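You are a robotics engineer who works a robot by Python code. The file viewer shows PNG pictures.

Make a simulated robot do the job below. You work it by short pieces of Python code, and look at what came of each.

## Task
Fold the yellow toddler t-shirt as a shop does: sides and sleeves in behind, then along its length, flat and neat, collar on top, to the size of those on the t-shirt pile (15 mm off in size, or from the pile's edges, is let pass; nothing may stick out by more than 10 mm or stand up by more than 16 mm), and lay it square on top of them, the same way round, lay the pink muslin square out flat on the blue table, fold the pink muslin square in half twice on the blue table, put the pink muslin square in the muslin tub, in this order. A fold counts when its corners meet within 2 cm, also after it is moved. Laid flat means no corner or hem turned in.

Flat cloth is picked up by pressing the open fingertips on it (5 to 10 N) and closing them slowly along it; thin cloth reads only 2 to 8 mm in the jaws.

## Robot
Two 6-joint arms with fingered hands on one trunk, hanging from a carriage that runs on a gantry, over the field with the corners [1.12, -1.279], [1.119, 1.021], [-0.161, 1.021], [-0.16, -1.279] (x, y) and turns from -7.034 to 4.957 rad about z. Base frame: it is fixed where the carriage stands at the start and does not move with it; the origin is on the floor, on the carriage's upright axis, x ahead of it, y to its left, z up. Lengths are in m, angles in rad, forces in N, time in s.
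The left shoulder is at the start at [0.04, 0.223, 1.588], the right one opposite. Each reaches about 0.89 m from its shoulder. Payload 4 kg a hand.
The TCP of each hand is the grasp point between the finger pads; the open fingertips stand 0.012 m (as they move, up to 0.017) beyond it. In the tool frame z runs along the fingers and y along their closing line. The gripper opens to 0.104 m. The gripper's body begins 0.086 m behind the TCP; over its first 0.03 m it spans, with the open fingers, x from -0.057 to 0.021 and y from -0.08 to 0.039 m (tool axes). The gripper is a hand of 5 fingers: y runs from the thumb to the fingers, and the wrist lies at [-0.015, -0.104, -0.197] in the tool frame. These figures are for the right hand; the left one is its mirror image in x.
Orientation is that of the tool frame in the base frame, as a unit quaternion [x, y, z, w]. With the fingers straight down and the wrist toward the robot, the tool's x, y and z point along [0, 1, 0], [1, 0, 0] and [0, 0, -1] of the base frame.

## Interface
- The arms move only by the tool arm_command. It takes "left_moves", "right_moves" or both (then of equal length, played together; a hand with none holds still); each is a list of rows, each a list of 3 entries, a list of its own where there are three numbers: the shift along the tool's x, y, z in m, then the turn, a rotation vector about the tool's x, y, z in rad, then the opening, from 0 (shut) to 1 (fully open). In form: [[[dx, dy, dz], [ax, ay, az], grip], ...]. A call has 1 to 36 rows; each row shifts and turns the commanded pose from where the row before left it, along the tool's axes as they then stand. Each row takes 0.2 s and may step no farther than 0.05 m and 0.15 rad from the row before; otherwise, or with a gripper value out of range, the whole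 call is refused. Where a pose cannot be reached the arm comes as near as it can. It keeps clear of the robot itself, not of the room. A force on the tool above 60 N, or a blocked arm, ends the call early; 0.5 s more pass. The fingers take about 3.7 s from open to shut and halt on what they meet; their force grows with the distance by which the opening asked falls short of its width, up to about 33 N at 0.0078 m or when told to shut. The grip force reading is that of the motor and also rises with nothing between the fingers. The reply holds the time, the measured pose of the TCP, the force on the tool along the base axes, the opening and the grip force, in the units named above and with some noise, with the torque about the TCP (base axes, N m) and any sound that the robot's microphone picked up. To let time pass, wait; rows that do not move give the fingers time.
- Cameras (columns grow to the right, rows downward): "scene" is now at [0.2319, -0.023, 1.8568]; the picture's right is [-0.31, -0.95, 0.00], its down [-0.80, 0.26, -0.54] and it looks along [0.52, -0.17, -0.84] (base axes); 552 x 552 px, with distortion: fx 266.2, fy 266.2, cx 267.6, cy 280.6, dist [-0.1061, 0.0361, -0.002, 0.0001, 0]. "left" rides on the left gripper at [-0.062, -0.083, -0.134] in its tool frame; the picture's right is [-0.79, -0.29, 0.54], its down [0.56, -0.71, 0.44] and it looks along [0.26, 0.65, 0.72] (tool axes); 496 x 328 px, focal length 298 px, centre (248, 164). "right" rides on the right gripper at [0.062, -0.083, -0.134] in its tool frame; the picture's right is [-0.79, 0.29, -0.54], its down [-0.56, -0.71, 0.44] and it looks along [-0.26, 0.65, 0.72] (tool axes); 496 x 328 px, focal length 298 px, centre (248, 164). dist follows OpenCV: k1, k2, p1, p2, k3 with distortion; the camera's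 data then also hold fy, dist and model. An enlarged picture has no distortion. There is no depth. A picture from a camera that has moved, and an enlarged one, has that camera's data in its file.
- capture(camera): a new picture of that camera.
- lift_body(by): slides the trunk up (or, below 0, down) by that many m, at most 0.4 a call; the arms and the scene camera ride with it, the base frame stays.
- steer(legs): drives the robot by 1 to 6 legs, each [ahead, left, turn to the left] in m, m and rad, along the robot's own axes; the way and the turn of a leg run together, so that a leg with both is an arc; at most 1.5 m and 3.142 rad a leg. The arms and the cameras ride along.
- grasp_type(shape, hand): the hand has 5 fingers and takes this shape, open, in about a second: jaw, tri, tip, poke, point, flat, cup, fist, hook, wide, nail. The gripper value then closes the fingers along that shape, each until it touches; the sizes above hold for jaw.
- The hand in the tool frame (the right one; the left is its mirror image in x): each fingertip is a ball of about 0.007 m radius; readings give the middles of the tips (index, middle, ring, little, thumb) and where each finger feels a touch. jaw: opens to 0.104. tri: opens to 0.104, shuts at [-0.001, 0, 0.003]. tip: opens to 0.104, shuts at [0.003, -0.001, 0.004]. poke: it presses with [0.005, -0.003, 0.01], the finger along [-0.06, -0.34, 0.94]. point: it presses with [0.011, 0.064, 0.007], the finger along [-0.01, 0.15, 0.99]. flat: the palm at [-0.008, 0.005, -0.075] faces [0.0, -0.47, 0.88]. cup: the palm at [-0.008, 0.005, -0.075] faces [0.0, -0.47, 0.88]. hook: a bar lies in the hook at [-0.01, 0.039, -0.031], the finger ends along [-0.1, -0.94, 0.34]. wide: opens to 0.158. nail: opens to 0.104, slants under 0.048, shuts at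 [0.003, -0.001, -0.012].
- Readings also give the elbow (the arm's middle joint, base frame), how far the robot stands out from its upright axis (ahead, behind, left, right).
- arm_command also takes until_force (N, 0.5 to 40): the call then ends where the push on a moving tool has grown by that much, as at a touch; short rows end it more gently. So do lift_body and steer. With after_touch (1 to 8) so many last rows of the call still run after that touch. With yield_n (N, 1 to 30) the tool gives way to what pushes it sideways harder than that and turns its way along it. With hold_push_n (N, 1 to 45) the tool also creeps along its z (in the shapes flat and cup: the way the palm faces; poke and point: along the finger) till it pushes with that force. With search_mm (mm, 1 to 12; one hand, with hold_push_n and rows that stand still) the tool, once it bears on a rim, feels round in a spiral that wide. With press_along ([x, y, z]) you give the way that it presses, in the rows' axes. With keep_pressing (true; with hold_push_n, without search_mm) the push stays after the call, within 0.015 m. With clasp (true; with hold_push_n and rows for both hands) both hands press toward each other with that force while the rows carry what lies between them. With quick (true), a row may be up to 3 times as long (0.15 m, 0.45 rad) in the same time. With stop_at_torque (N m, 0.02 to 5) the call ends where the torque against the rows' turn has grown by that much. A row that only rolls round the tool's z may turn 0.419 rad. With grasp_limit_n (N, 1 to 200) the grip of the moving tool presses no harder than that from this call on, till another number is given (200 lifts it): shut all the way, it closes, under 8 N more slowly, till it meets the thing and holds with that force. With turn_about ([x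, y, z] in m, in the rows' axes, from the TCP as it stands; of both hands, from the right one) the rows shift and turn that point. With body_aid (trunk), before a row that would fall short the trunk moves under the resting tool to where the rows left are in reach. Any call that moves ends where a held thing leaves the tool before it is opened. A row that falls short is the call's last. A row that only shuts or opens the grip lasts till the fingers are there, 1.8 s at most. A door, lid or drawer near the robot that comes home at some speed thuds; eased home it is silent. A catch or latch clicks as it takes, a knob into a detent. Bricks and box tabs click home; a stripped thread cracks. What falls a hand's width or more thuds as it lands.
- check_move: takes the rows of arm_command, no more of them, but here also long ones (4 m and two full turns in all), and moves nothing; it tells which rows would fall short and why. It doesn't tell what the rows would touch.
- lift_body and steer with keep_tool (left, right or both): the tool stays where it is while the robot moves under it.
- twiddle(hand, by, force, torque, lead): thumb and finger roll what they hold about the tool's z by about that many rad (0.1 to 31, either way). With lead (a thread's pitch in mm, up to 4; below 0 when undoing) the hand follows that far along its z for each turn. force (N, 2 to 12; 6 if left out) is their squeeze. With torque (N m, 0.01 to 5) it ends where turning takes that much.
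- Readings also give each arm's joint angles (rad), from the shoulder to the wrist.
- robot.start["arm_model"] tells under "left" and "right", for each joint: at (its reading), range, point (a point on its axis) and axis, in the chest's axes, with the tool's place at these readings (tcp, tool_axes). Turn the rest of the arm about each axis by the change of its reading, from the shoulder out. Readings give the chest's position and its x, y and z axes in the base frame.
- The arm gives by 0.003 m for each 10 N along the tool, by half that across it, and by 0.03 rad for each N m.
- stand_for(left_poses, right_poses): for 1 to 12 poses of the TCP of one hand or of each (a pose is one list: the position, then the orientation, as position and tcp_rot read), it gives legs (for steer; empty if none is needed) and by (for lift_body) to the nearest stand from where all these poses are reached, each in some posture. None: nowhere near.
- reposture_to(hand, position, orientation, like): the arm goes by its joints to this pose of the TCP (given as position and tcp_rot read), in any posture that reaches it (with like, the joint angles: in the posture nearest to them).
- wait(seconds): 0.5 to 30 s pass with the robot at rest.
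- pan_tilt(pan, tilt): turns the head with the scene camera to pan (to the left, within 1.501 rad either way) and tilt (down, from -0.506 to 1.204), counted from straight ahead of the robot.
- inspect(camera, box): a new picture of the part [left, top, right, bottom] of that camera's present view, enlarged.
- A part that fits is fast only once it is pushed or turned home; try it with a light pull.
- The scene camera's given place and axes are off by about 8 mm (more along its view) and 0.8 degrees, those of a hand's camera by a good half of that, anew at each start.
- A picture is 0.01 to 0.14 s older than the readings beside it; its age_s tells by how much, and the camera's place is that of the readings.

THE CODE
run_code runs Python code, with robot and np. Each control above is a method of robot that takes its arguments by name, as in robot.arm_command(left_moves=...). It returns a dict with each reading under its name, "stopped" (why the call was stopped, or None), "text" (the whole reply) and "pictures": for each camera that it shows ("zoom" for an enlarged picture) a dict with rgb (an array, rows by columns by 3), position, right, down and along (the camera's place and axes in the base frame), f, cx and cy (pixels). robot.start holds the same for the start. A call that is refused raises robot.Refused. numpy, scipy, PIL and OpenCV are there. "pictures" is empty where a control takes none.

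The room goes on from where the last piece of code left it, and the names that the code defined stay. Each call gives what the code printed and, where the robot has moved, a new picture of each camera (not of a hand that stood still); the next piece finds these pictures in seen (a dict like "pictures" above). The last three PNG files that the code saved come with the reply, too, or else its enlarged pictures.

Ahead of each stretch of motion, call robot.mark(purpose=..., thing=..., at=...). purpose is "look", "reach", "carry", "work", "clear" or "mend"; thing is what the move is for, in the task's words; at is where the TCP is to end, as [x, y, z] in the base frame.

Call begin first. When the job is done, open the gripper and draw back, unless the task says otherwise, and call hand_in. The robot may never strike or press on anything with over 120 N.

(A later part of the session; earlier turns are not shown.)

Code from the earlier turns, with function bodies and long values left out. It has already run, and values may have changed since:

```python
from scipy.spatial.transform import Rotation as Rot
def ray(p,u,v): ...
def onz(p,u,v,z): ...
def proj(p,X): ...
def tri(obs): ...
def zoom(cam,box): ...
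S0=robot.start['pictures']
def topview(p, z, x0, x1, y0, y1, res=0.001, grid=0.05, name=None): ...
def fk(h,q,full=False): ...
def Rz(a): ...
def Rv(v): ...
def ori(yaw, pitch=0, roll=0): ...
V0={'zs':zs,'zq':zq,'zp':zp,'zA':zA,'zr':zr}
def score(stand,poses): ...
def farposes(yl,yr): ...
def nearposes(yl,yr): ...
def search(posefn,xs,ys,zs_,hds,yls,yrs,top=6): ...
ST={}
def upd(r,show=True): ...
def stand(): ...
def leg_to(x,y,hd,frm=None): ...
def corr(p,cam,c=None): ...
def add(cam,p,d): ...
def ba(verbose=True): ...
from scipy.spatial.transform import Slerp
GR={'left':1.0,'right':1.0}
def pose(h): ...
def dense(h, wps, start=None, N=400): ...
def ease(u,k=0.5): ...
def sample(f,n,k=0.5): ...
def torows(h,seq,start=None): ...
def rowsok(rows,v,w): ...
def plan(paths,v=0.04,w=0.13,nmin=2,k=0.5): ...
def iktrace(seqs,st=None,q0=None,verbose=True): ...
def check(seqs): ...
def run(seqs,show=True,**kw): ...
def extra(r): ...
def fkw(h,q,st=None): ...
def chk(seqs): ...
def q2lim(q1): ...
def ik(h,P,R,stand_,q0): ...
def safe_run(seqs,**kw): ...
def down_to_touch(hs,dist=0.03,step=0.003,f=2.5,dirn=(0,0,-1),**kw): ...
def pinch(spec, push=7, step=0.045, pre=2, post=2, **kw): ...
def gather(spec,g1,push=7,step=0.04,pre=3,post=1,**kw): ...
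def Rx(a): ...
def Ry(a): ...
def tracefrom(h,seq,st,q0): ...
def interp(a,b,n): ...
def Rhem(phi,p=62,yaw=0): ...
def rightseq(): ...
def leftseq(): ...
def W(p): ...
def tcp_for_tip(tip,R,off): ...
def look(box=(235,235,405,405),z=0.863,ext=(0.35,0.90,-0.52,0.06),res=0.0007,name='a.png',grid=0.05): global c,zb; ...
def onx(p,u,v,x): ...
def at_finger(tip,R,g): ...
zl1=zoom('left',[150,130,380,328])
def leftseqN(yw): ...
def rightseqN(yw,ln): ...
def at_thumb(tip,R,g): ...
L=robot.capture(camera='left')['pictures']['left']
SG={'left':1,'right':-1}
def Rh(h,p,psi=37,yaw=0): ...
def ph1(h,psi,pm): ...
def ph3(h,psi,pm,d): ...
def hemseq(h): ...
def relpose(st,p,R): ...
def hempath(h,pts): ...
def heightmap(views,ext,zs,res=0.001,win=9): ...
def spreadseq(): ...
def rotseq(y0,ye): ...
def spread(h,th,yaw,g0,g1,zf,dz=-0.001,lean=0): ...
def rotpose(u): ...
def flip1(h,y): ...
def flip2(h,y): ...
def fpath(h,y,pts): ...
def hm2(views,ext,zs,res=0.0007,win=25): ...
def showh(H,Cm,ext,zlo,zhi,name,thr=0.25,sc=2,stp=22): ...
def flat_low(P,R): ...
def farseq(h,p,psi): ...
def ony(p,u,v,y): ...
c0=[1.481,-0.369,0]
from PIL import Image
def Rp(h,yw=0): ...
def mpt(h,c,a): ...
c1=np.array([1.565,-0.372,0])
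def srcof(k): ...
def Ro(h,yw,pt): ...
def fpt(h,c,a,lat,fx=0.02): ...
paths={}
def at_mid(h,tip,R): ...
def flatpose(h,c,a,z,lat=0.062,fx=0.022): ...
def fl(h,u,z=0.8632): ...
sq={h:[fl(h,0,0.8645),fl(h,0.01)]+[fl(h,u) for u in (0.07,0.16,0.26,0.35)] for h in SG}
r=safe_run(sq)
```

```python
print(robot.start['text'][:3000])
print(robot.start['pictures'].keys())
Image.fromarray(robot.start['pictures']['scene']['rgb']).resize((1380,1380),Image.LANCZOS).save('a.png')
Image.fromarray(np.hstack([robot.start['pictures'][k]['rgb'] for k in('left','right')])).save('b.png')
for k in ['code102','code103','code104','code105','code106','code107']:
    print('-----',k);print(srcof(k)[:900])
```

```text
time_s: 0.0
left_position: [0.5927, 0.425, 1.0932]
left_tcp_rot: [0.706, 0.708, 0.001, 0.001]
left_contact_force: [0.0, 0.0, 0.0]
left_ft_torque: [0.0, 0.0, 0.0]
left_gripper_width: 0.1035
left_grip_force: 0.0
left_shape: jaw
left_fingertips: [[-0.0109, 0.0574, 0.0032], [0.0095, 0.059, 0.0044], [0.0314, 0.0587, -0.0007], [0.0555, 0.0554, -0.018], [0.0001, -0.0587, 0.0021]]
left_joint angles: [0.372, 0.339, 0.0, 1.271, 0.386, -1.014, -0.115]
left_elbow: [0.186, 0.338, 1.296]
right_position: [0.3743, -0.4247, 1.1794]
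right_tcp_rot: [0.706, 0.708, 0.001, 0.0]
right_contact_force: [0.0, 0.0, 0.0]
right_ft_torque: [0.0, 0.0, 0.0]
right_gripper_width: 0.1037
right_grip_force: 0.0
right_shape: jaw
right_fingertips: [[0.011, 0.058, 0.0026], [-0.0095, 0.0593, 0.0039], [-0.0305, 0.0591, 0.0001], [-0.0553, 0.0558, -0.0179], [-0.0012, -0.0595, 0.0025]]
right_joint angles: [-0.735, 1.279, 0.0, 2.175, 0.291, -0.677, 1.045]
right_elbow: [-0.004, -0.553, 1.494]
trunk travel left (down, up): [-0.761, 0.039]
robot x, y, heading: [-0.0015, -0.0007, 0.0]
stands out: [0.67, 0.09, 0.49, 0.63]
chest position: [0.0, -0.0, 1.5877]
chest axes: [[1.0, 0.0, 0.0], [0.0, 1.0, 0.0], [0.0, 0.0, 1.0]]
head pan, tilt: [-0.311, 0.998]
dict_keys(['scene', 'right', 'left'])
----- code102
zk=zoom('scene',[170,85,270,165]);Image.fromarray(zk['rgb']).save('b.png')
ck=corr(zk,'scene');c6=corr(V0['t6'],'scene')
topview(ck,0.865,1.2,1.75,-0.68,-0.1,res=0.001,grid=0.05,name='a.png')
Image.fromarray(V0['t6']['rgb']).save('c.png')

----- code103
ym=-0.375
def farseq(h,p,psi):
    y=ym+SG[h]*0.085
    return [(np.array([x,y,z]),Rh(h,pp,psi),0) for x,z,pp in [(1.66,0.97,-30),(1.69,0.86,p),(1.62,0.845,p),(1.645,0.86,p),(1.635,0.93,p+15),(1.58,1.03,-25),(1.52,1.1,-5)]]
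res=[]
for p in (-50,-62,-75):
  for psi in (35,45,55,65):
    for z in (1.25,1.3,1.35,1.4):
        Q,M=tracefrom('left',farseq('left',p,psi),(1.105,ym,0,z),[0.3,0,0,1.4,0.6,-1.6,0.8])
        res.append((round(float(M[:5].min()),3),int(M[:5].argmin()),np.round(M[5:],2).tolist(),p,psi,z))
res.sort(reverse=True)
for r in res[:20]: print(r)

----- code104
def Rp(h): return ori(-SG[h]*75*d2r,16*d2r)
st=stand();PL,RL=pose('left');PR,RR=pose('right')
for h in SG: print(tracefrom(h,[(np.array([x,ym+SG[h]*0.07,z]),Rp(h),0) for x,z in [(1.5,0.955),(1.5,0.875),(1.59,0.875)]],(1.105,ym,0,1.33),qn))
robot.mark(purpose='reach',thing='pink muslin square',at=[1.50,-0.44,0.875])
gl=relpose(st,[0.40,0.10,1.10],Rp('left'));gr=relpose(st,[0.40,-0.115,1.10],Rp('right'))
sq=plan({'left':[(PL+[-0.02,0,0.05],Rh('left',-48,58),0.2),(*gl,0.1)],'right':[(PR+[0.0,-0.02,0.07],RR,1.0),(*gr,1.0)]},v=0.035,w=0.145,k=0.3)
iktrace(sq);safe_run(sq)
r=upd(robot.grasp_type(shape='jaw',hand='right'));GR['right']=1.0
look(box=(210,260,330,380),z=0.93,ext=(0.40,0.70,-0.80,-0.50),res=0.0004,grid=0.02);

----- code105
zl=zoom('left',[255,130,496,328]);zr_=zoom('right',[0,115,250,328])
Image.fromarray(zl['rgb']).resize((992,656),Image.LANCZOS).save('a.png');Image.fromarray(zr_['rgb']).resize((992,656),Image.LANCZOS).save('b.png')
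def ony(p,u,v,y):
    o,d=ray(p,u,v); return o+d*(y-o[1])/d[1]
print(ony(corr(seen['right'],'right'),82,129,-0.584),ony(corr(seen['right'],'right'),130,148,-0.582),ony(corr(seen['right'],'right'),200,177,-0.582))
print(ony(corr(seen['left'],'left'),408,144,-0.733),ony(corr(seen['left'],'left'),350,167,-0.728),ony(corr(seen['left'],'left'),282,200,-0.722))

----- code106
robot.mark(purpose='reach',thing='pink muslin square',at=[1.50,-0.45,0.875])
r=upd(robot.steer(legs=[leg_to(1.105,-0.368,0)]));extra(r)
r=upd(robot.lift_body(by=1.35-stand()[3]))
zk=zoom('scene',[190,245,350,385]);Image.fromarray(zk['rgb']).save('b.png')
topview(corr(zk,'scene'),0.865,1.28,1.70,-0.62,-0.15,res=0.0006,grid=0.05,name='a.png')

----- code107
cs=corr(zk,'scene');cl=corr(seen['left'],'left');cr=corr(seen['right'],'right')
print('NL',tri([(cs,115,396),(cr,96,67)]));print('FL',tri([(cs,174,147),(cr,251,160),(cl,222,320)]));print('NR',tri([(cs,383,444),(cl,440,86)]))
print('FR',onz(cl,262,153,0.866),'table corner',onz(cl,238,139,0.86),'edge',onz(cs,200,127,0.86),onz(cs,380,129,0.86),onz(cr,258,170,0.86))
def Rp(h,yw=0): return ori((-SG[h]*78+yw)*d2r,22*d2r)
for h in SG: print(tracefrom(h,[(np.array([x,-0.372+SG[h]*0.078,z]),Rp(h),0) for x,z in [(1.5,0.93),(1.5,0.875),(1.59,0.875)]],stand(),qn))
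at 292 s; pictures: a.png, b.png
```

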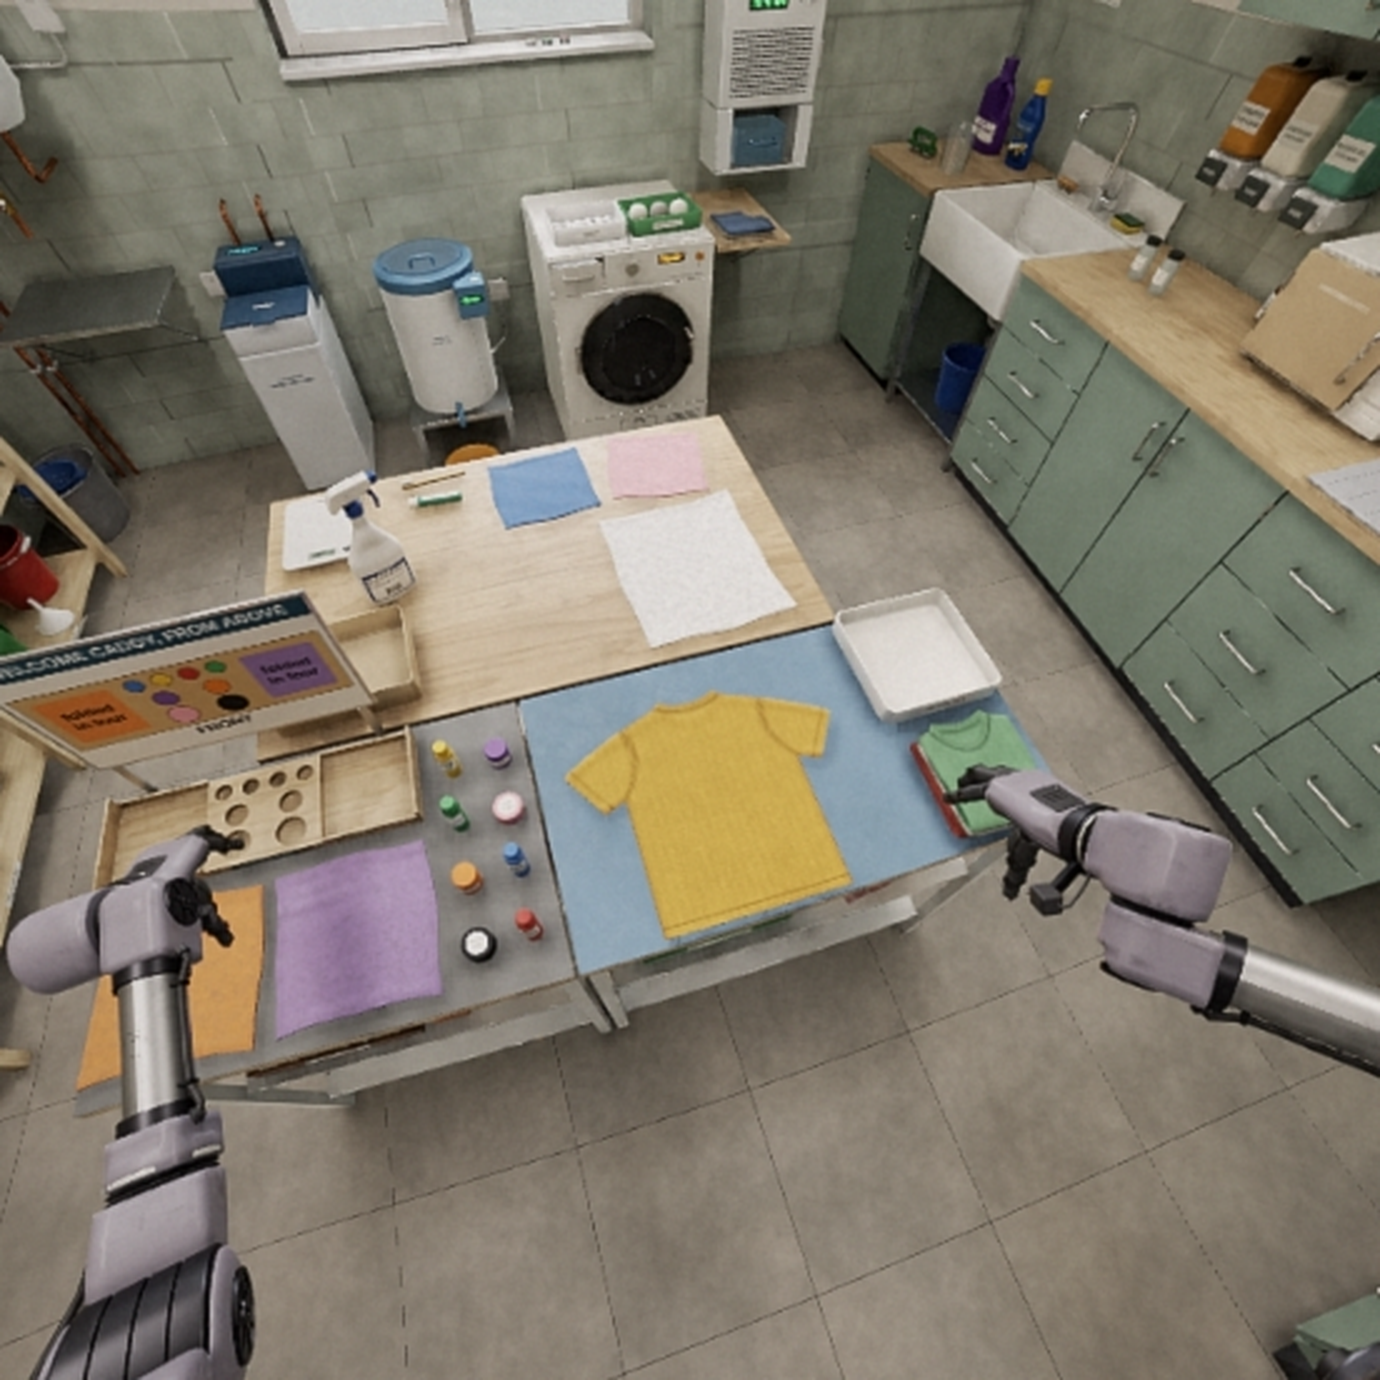

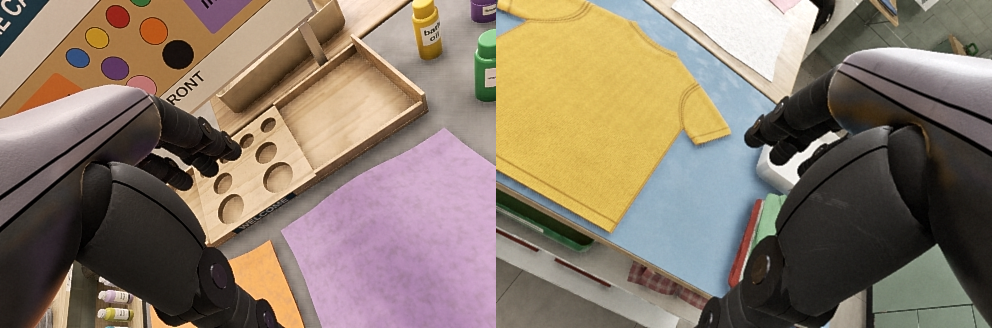

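```python
a=robot.start['pictures']['right']['rgb'][200:328,0:230].astype(float)
a=(255*(a/255)**0.6).astype(np.uint8)
Image.fromarray(a).resize((1150,640),Image.LANCZOS).save('a.png')
b=robot.start['pictures']['scene']['rgb'][310:430,220:420].astype(float);b=(255*(b/255)**0.7).astype(np.uint8)
Image.fromarray(b).resize((1200,720),Image.LANCZOS).save('b.png')
print(V0.keys())
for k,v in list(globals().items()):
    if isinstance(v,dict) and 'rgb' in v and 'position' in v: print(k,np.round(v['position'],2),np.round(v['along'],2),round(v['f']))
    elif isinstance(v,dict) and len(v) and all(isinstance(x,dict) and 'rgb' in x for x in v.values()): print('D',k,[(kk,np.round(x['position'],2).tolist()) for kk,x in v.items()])
```

```text
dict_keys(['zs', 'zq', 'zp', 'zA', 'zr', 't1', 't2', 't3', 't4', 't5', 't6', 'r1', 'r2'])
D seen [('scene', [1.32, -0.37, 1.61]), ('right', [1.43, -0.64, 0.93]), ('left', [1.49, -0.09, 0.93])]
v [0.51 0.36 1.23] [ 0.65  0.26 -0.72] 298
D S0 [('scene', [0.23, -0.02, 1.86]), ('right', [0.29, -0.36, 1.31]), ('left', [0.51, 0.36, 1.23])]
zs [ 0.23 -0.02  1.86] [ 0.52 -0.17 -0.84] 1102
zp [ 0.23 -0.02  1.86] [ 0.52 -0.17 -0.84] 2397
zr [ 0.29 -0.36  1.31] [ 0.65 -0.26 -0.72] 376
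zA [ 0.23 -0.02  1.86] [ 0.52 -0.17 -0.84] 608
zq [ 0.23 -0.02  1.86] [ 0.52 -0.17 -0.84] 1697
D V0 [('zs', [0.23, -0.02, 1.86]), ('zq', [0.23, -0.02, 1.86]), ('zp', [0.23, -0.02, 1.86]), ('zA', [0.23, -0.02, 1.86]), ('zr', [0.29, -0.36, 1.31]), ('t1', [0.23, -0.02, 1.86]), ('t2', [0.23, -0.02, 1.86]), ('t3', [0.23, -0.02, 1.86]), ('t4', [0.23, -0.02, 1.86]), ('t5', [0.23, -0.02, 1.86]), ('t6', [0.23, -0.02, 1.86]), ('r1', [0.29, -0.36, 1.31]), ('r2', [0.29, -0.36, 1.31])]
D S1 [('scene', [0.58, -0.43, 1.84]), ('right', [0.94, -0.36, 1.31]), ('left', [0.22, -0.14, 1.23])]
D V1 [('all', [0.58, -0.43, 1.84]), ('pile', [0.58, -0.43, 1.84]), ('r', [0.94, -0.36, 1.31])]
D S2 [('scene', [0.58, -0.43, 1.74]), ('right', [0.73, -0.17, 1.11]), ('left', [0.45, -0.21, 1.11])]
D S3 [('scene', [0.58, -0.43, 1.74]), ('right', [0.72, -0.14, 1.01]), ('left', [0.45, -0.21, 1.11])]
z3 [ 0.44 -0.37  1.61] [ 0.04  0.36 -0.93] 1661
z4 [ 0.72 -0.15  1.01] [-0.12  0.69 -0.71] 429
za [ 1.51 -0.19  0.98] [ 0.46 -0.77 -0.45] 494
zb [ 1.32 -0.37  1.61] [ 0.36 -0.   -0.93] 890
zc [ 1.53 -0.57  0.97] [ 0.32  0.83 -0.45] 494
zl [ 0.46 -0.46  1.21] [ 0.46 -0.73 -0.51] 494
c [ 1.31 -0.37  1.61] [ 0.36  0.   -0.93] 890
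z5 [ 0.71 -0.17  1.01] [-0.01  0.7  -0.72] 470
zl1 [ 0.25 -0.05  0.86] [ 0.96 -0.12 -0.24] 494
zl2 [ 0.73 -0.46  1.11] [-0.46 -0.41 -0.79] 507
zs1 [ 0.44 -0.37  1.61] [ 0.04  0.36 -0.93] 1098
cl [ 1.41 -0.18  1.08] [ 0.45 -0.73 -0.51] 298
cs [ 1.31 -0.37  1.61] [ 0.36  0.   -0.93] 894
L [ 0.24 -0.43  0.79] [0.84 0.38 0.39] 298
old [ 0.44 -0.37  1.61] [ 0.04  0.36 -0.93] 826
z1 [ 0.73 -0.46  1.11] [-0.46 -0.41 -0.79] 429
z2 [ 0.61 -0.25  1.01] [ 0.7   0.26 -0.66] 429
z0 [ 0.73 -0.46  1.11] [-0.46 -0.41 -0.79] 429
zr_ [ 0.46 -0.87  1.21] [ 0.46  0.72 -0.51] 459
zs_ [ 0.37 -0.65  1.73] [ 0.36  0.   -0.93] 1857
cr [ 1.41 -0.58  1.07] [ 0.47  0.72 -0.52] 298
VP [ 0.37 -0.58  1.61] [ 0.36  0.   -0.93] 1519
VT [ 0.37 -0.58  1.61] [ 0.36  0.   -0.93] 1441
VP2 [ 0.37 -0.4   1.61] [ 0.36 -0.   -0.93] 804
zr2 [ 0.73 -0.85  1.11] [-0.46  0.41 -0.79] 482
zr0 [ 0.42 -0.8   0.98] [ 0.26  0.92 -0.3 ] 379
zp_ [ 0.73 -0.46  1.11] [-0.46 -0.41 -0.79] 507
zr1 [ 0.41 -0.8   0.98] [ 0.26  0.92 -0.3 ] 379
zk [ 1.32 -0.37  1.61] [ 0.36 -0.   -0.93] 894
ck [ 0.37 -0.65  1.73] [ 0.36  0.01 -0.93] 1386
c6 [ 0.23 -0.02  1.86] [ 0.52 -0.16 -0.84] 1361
at 292 s; pictures: a.png, b.png
```

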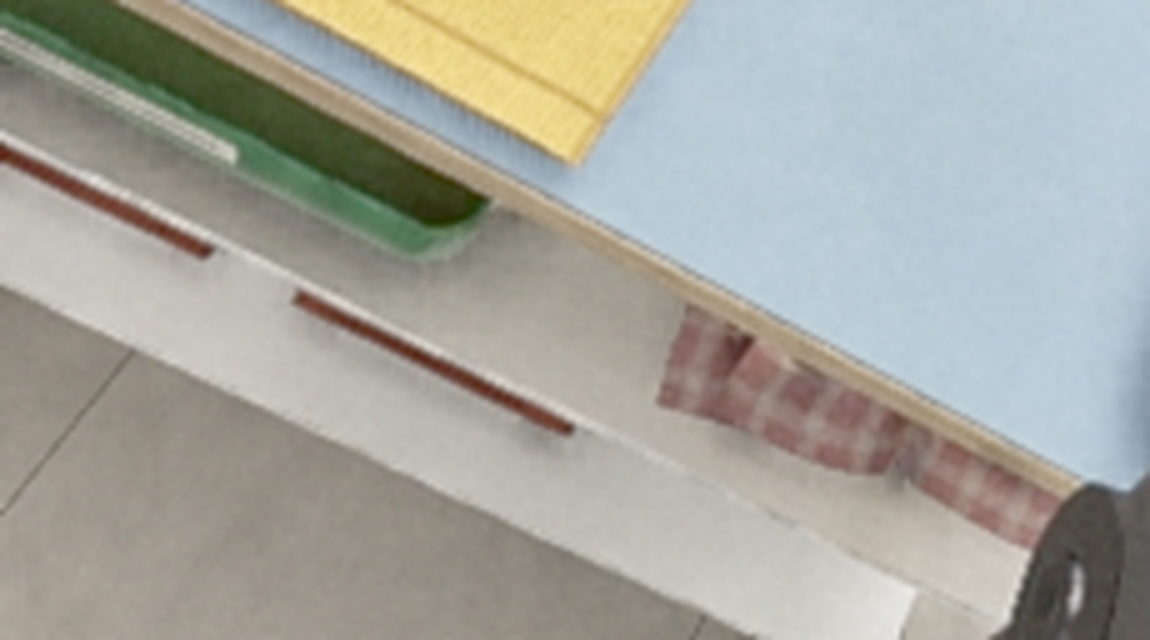

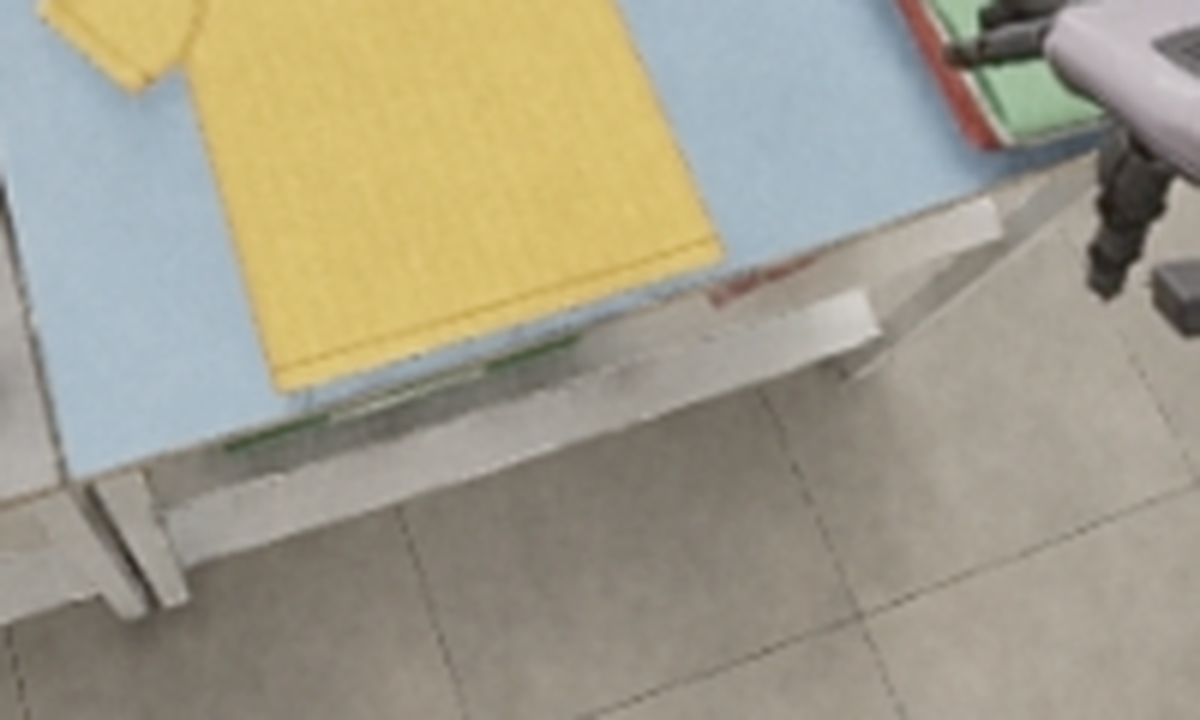

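```python
cs0=corr(S0['scene'],'scene');cr0=corr(S0['right'],'right')
print(tri([(cr0,131.5,280.5),(cs0,338.5,360.5)]))
print('lower shelf corner',tri([(cr0,183,318.5),(cs0,364,358)]))
print('green tub',tri([(cr0,47.5,231.5),(cs0,301,371.5)]))
for uv in [(131.5,280.5),(175,294),(206,309)]: print([onz(cr0,*uv,z).round(3) for z in (0.45,0.55,0.65)])
ims=[]
for k in V0: print(k,V0[k]['rgb'].shape,np.round(V0[k]['f']))
Image.fromarray(np.vstack([np.hstack([V0['r1']['rgb'],V0['r2']['rgb']]),np.hstack([L['rgb'],zl1['rgb']])])).save('a.png')
Image.fromarray(np.vstack([np.hstack([V0[k]['rgb'] for k in ('t1','t2','t3')]),np.hstack([V0[k]['rgb'] for k in ('t4','t5','t6')])])).save('b.png')
```

```text
(array([ 0.4921, -0.4921,  0.476 ]), [np.float64(0.0026767340961998823), np.float64(0.0026767340961997713)])
lower shelf corner (array([ 0.5139, -0.7474,  0.2132]), [np.float64(0.003836872940322128), np.float64(0.00383687294032227)])
green tub (array([ 0.4864, -0.2718,  0.5398]), [np.float64(0.0007752402705158257), np.float64(0.0007752402705157677)])
[array([ 0.495, -0.495,  0.45 ]), array([ 0.472, -0.48 ,  0.55 ]), array([ 0.449, -0.465,  0.65 ])]
[array([ 0.515, -0.618,  0.45 ]), array([ 0.489, -0.588,  0.55 ]), array([ 0.464, -0.559,  0.65 ])]
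[array([ 0.517, -0.719,  0.45 ]), array([ 0.491, -0.678,  0.55 ]), array([ 0.465, -0.637,  0.65 ])]
zs (552, 552, 3) 1102.0
zq (552, 552, 3) 1697.0
zp (552, 552, 3) 2397.0
zA (552, 552, 3) 608.0
zr (328, 496, 3) 376.0
t1 (552, 552, 3) 1572.0
t2 (552, 552, 3) 1571.0
t3 (552, 552, 3) 1540.0
t4 (552, 552, 3) 1522.0
t5 (552, 552, 3) 1505.0
t6 (552, 552, 3) 1361.0
r1 (328, 496, 3) 699.0
r2 (328, 496, 3) 520.0
at 292 s; pictures: a.png, b.png
```

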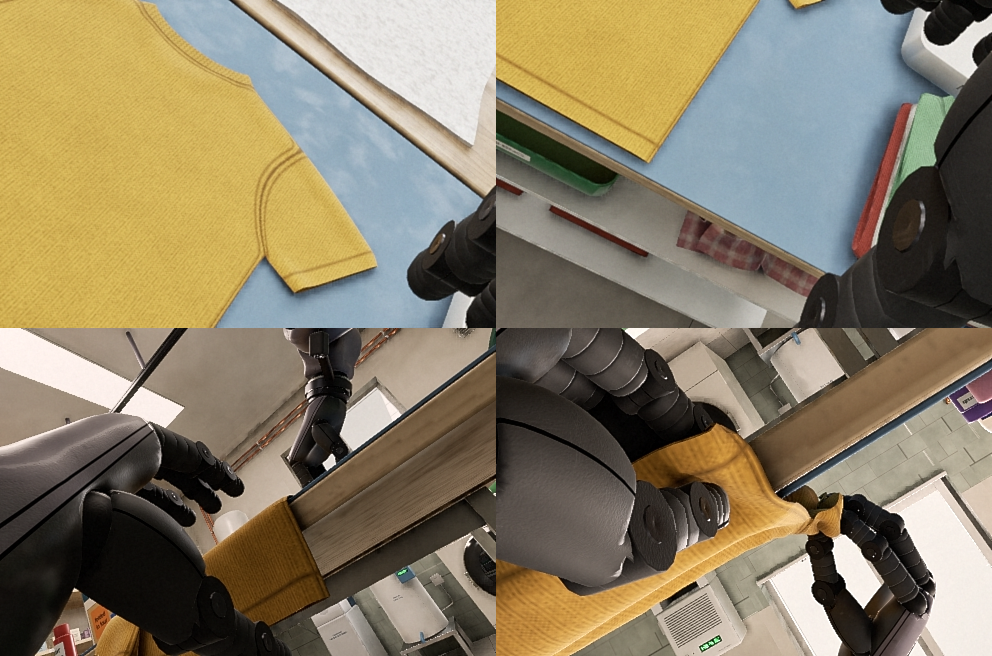

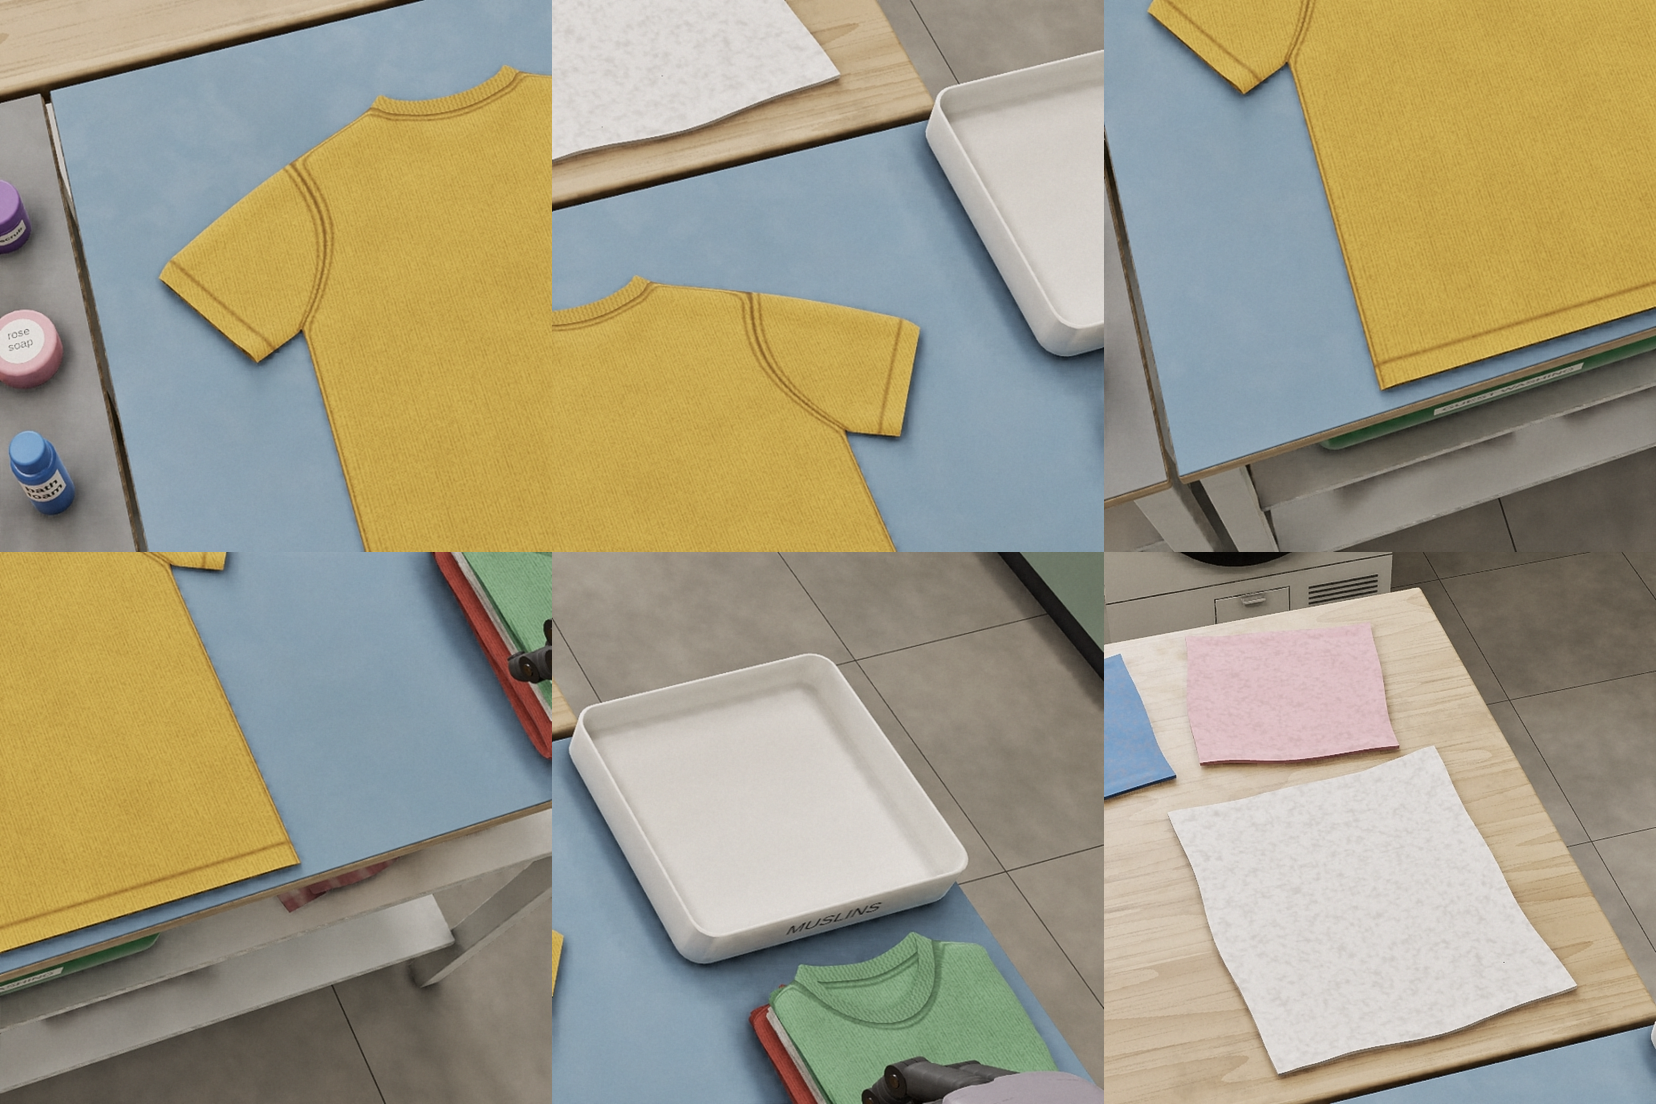

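```python
st=stand();paths={}
robot.mark(purpose='clear',thing='plain pink cloth on the wooden table',at=[1.47,-0.59,1.02])
for h in SG:
    P,R=pose(h);g=relpose(st,[0.38,SG[h]*0.23,1.02],Rh(h,30,40))
    paths[h]=[(P+[0,0,0.035],R,1.0),(P+[-0.02,SG[h]*0.02,0.11],Slerp([0,1],Rot.from_matrix([R,g[1]]))(0.35).as_matrix(),1.0),(*g,1.0)]
sq=plan(paths,v=0.035,w=0.14,k=0.3);iktrace(sq)
r=safe_run(sq)
for h in SG: r=upd(robot.grasp_type(shape='jaw',hand=h),False)
look(box=(190,240,350,400),z=0.866,ext=(1.3,1.75,-0.62,-0.12),res=0.0006);print(ST['stands out'],ST['left_elbow'],ST['right_elbow'])
```

```text
left n 14 maxerr 0.0000 at 6 margin 0.13 at 13 maxdq 0.22 min|q6| 0.27 min elbow 1.45 end [-0.63  0.7   0.    2.38  0.8  -0.27  0.36]
right n 14 maxerr 0.0000 at 6 margin 0.13 at 13 maxdq 0.19 min|q6| 0.27 min elbow 1.68 end [-0.63  0.7   0.    2.38  0.8  -0.27  0.35]
t 295.3 stop None robot [1.0936, -0.3723, -0.006] chest z 1.35
  left [1.4741, -0.1462, 1.0194] F [-0.3, -1.0, 0.5] w 0.0 gf 0.1 q [-0.634, 0.667, 0.0, 2.395, 0.768, -0.311, 0.346]
  right [1.4732, -0.6018, 1.0199] F [0.3, 0.2, -0.1] w 0.0959 gf 0.2 q [-0.637, 0.702, 0.0, 2.384, 0.768, -0.286, 0.377]
[0.45, 0.17, 0.51, 0.52] [1.002, 0.067, 1.114] [1.001, -0.814, 1.12]
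at 298 s; pictures: scene, right, left, a.png
```

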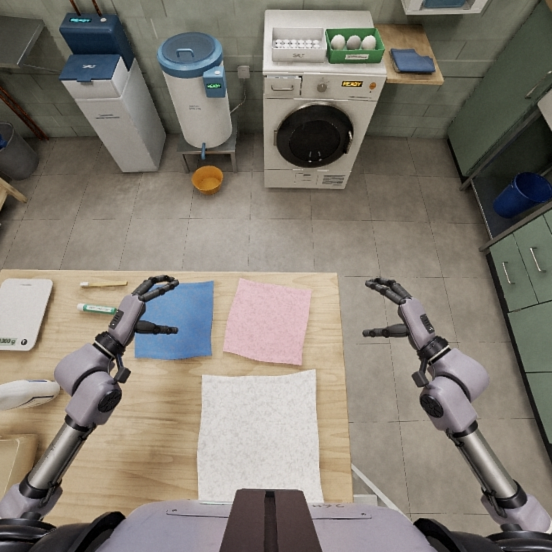

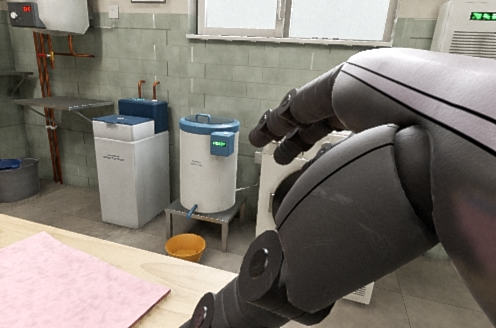

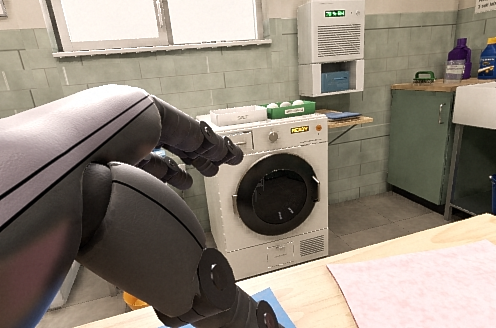

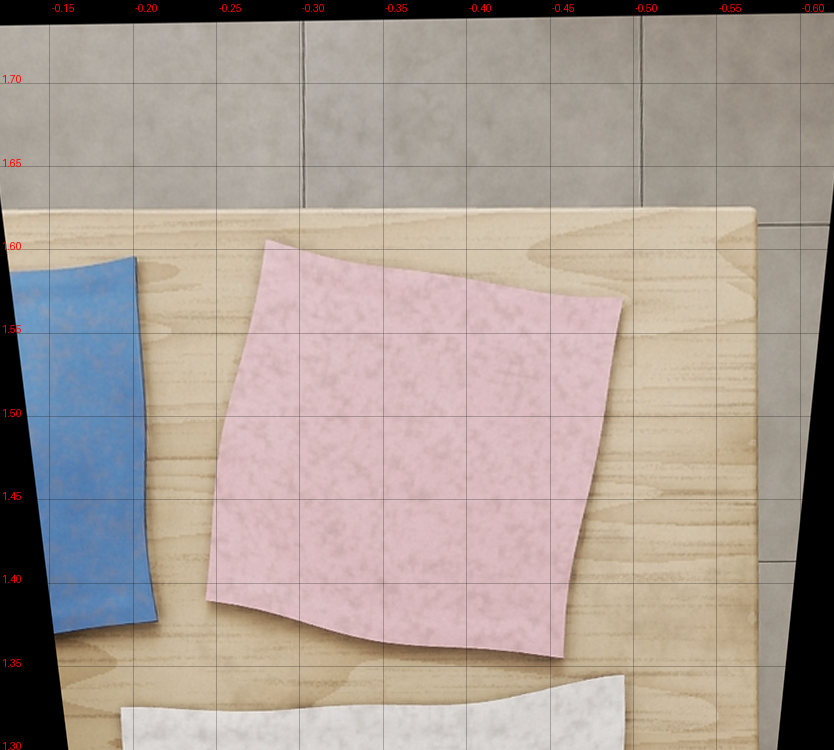

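```python
robot.mark(purpose='reach',thing='pink muslin square on the shelf under the blue table',at=[0.28,-0.75,0.63])
r=upd(robot.steer(legs=[leg_to(-0.09,-0.52,0)]));extra(r)
assert r['stopped'] is None and stand()[0]<-0.06
r=upd(robot.pan_tilt(pan=0,tilt=0.75),False)
r=upd(robot.lift_body(by=-0.39));extra(r)
r=robot.capture(camera='scene');p=r['pictures']['scene'];print(p['position'],p['along'])
Image.fromarray(p['rgb']).resize((1104,1104),Image.LANCZOS).save('a.png')
```

```text
t 303.7 stop None robot [-0.0997, -0.517, -0.002] chest z 1.35
  left [0.2794, -0.2924, 1.0193] F [-0.7, -1.0, 0.5] w 0.103 gf 0.0 q [-0.634, 0.667, 0.0, 2.393, 0.771, -0.311, 0.342]
  right [0.2795, -0.7484, 1.0191] F [0.2, 0.1, -0.1] w 0.1035 gf 0.1 q [-0.637, 0.703, 0.0, 2.381, 0.773, -0.283, 0.372]
   | left_fingertips: [[-0.0104, 0.0544, 0.0041], [0.0102, 0.0587, 0.0035], [0.0308, 0.06, 0.0001], [0.055, 0.0551, -0.0178], [-0.0005, -0.0592, 0.002]]
   | right_fingertips: [[0.0107, 0.0596, 0.0033], [-0.0096, 0.0591, 0.0037], [-0.0309, 0.0592, 0.0002], [-0.0549, 0.055, -0.0176], [-0.0006, -0.0594, 0.0017]]
t 310.2 stop None robot [-0.0999, -0.517, -0.002] chest z 0.9604
  left [0.2786, -0.2925, 0.6301] F [-0.4, -0.7, 0.1] w 0.103 gf 0.1 q [-0.634, 0.668, 0.0, 2.395, 0.77, -0.309, 0.346]
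  right [0.2789, -0.7482, 0.6296] F [0.3, 0.1, 0.0] w 0.1035 gf 0.0 q [-0.637, 0.702, 0.0, 2.382, 0.773, -0.283, 0.372]
   | left_fingertips: [[-0.0104, 0.0544, 0.0041], [0.0102, 0.0587, 0.0035], [0.0308, 0.06, 0.0001], [0.055, 0.0551, -0.0178], [-0.0005, -0.0592, 0.002]]
   | right_fingertips: [[0.0107, 0.0596, 0.0033], [-0.0107, 0.0586, 0.0042], [-0.0309, 0.0592, 0.0002], [-0.0549, 0.055, -0.0176], [-0.0006, -0.0594, 0.0017]]
[ 0.1515 -0.5176  1.2503] [ 0.7321 -0.0021 -0.6812]
at 310 s; pictures: scene, right, left, a.png
```

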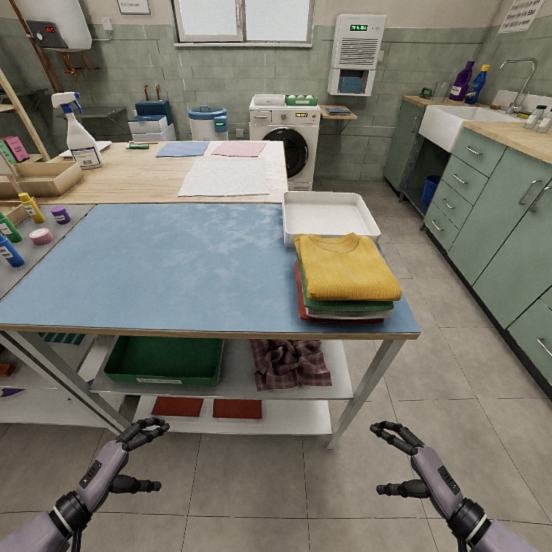

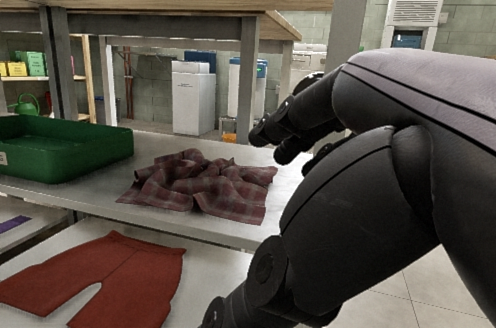

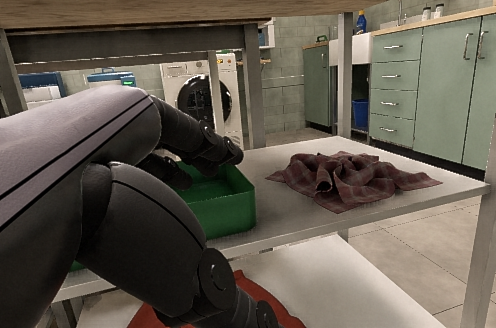

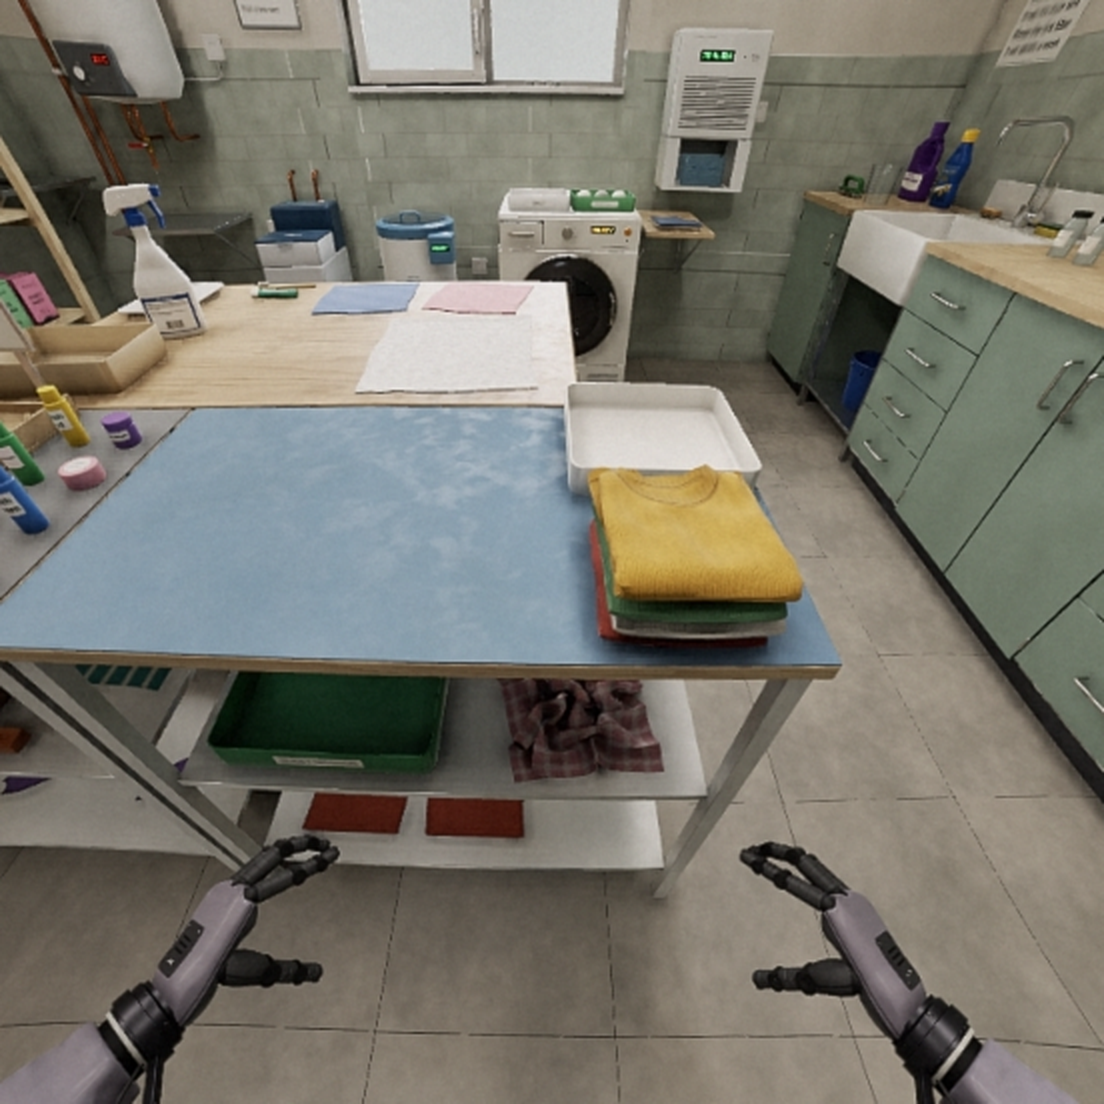

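```python
Ms=zoom('scene',[240,315,345,420]);Mr=zoom('right',[105,120,290,242]);Ml=zoom('left',[255,120,455,252])
def br(p,g=0.6,sc=2):
    a=p['rgb'].astype(float);a=(255*(a/255)**g).astype(np.uint8);return Image.fromarray(a).resize((a.shape[1]*sc,a.shape[0]*sc),Image.LANCZOS)
br(Ms).save('a.png');br(Mr).save('b.png');br(Ml).save('c.png')
```

```text
at 310 s; pictures: a.png, b.png, c.png
```

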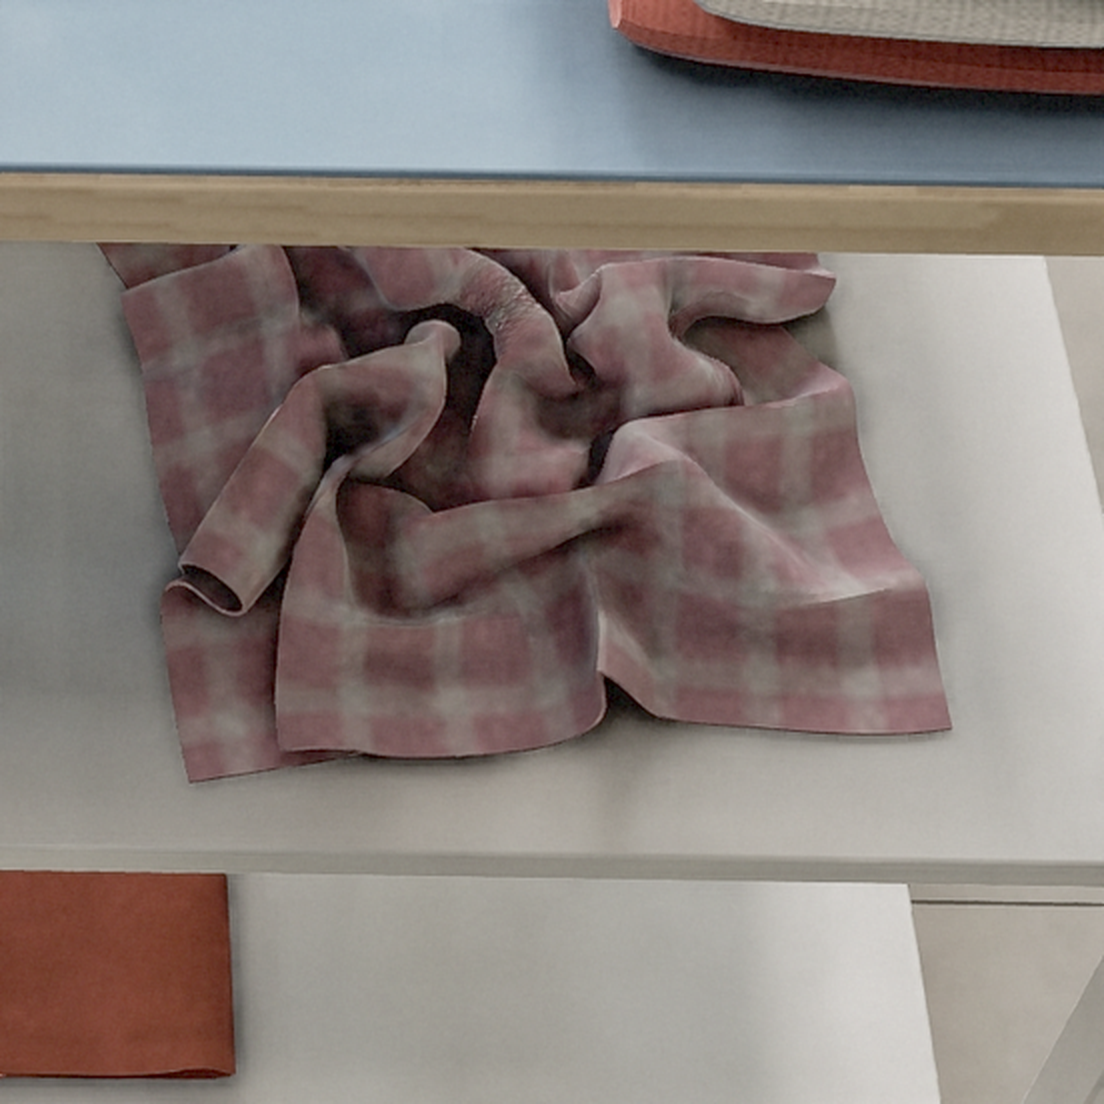

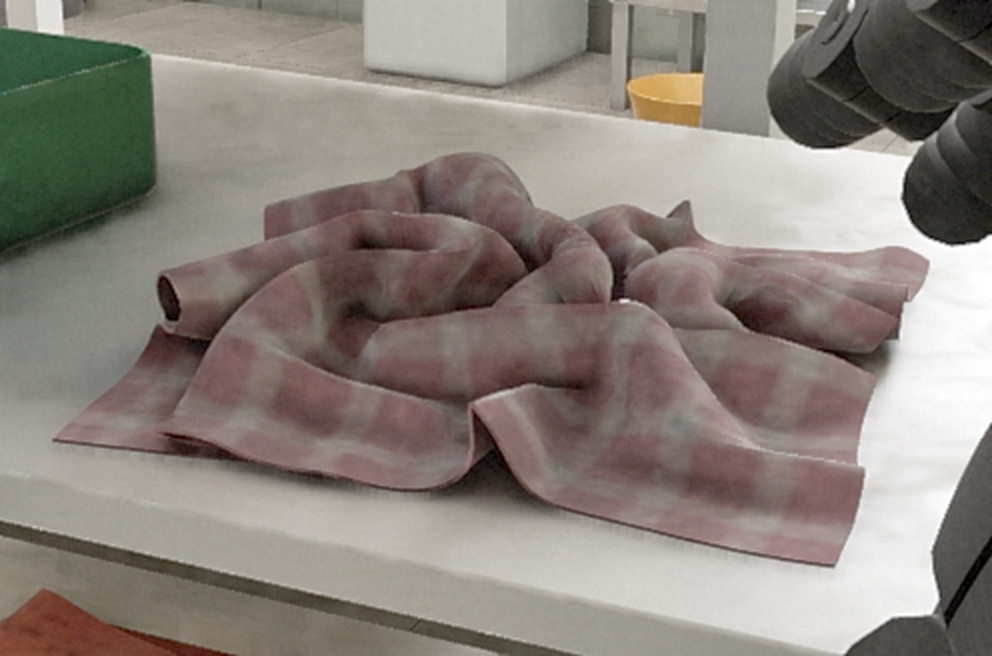

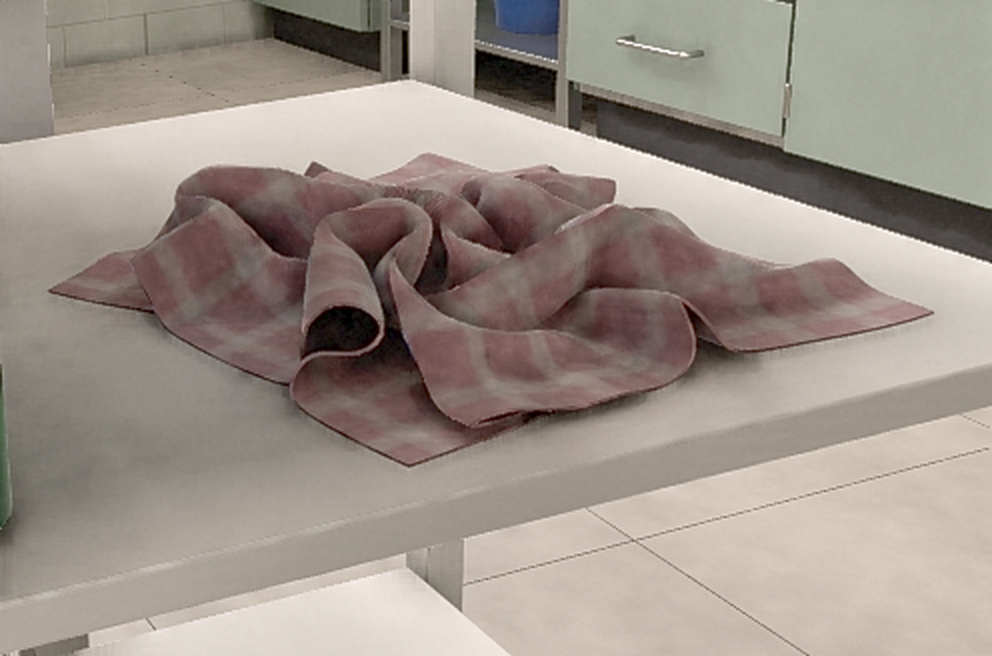

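```python
cs=corr(Ms,'scene');cr=corr(Mr,'right');cl=corr(Ml,'left')
def T(s=None,r=None,l=None):
    v=[]
    if s: v.append((cs,s[0]/2,s[1]/2))
    if r: v.append((cr,r[0]/2,r[1]/2))
    if l: v.append((cl,l[0]/2,l[1]/2))
    p,e=tri(v);return p.round(4),np.round(e,4)
print('FL',T((189,781),(54,440),(409,465)))
print('FR',T((952,729),(835,566),(933,313)))
print('pleat top',T((603,672),(473,404),(686,300)))
print('Z-fold tip',T((281,750),(160,432),(472,427)))
print('right bump',T((925,588),(864,468),(834,259)))
print('tube top',T((190,566),(165,272),(340,304)))
for z in (0.472,0.478):
    print('shelf edge',z,onz(cs,50,852/2,z),onz(cs,500,859/2,z),onz(cr,0,478/2,z),onz(cr,400,630/2,z),onz(cl,0,603/2,z),onz(cl,490,370/2,z))
    print('BL',onz(cl,25,146,z),'BR',onz(cr,464,130,z))
topview(cs,0.476,0.42,0.78,-0.76,-0.42,res=0.0004,grid=0.02,name='a.png')
Mw=zoom('scene',[170,300,430,460]);br(Mw).save('b.png')
```

```text
FL (array([ 0.4813, -0.4863,  0.502 ]), array([0.0005, 0.0004, 0.0006]))
FR (array([ 0.4997, -0.706 ,  0.5031]), array([0.0009, 0.0006, 0.0004]))
pleat top (array([ 0.5033, -0.6033,  0.5262]), array([0.0005, 0.0003, 0.0005]))
Z-fold tip (array([ 0.4897, -0.5133,  0.5055]), array([0.0016, 0.0014, 0.0003]))
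right bump (array([ 0.5387, -0.703 ,  0.5118]), array([0.001 , 0.001 , 0.0003]))
tube top (array([ 0.5274, -0.4883,  0.5375]), array([0.0033, 0.0019, 0.002 ]))
shelf edge 0.472 [ 0.4731 -0.4602  0.472 ] [ 0.4761 -0.7206  0.472 ] [ 0.5025 -0.4471  0.472 ] [ 0.5169 -0.6949  0.472 ] [ 0.5083 -0.3643  0.472 ] [ 0.5062 -0.7408  0.472 ]
BL [ 0.749 -0.47   0.472] BR [ 0.8449 -0.6638  0.472 ]
shelf edge 0.478 [ 0.4706 -0.4606  0.478 ] [ 0.4736 -0.719   0.478 ] [ 0.4934 -0.4557  0.478 ] [ 0.5075 -0.6971  0.478 ] [ 0.4991 -0.3616  0.478 ] [ 0.497  -0.7288  0.478 ]
BL [ 0.7338 -0.4647  0.478 ] BR [ 0.827  -0.6668  0.478 ]
at 310 s; pictures: a.png, b.png
```

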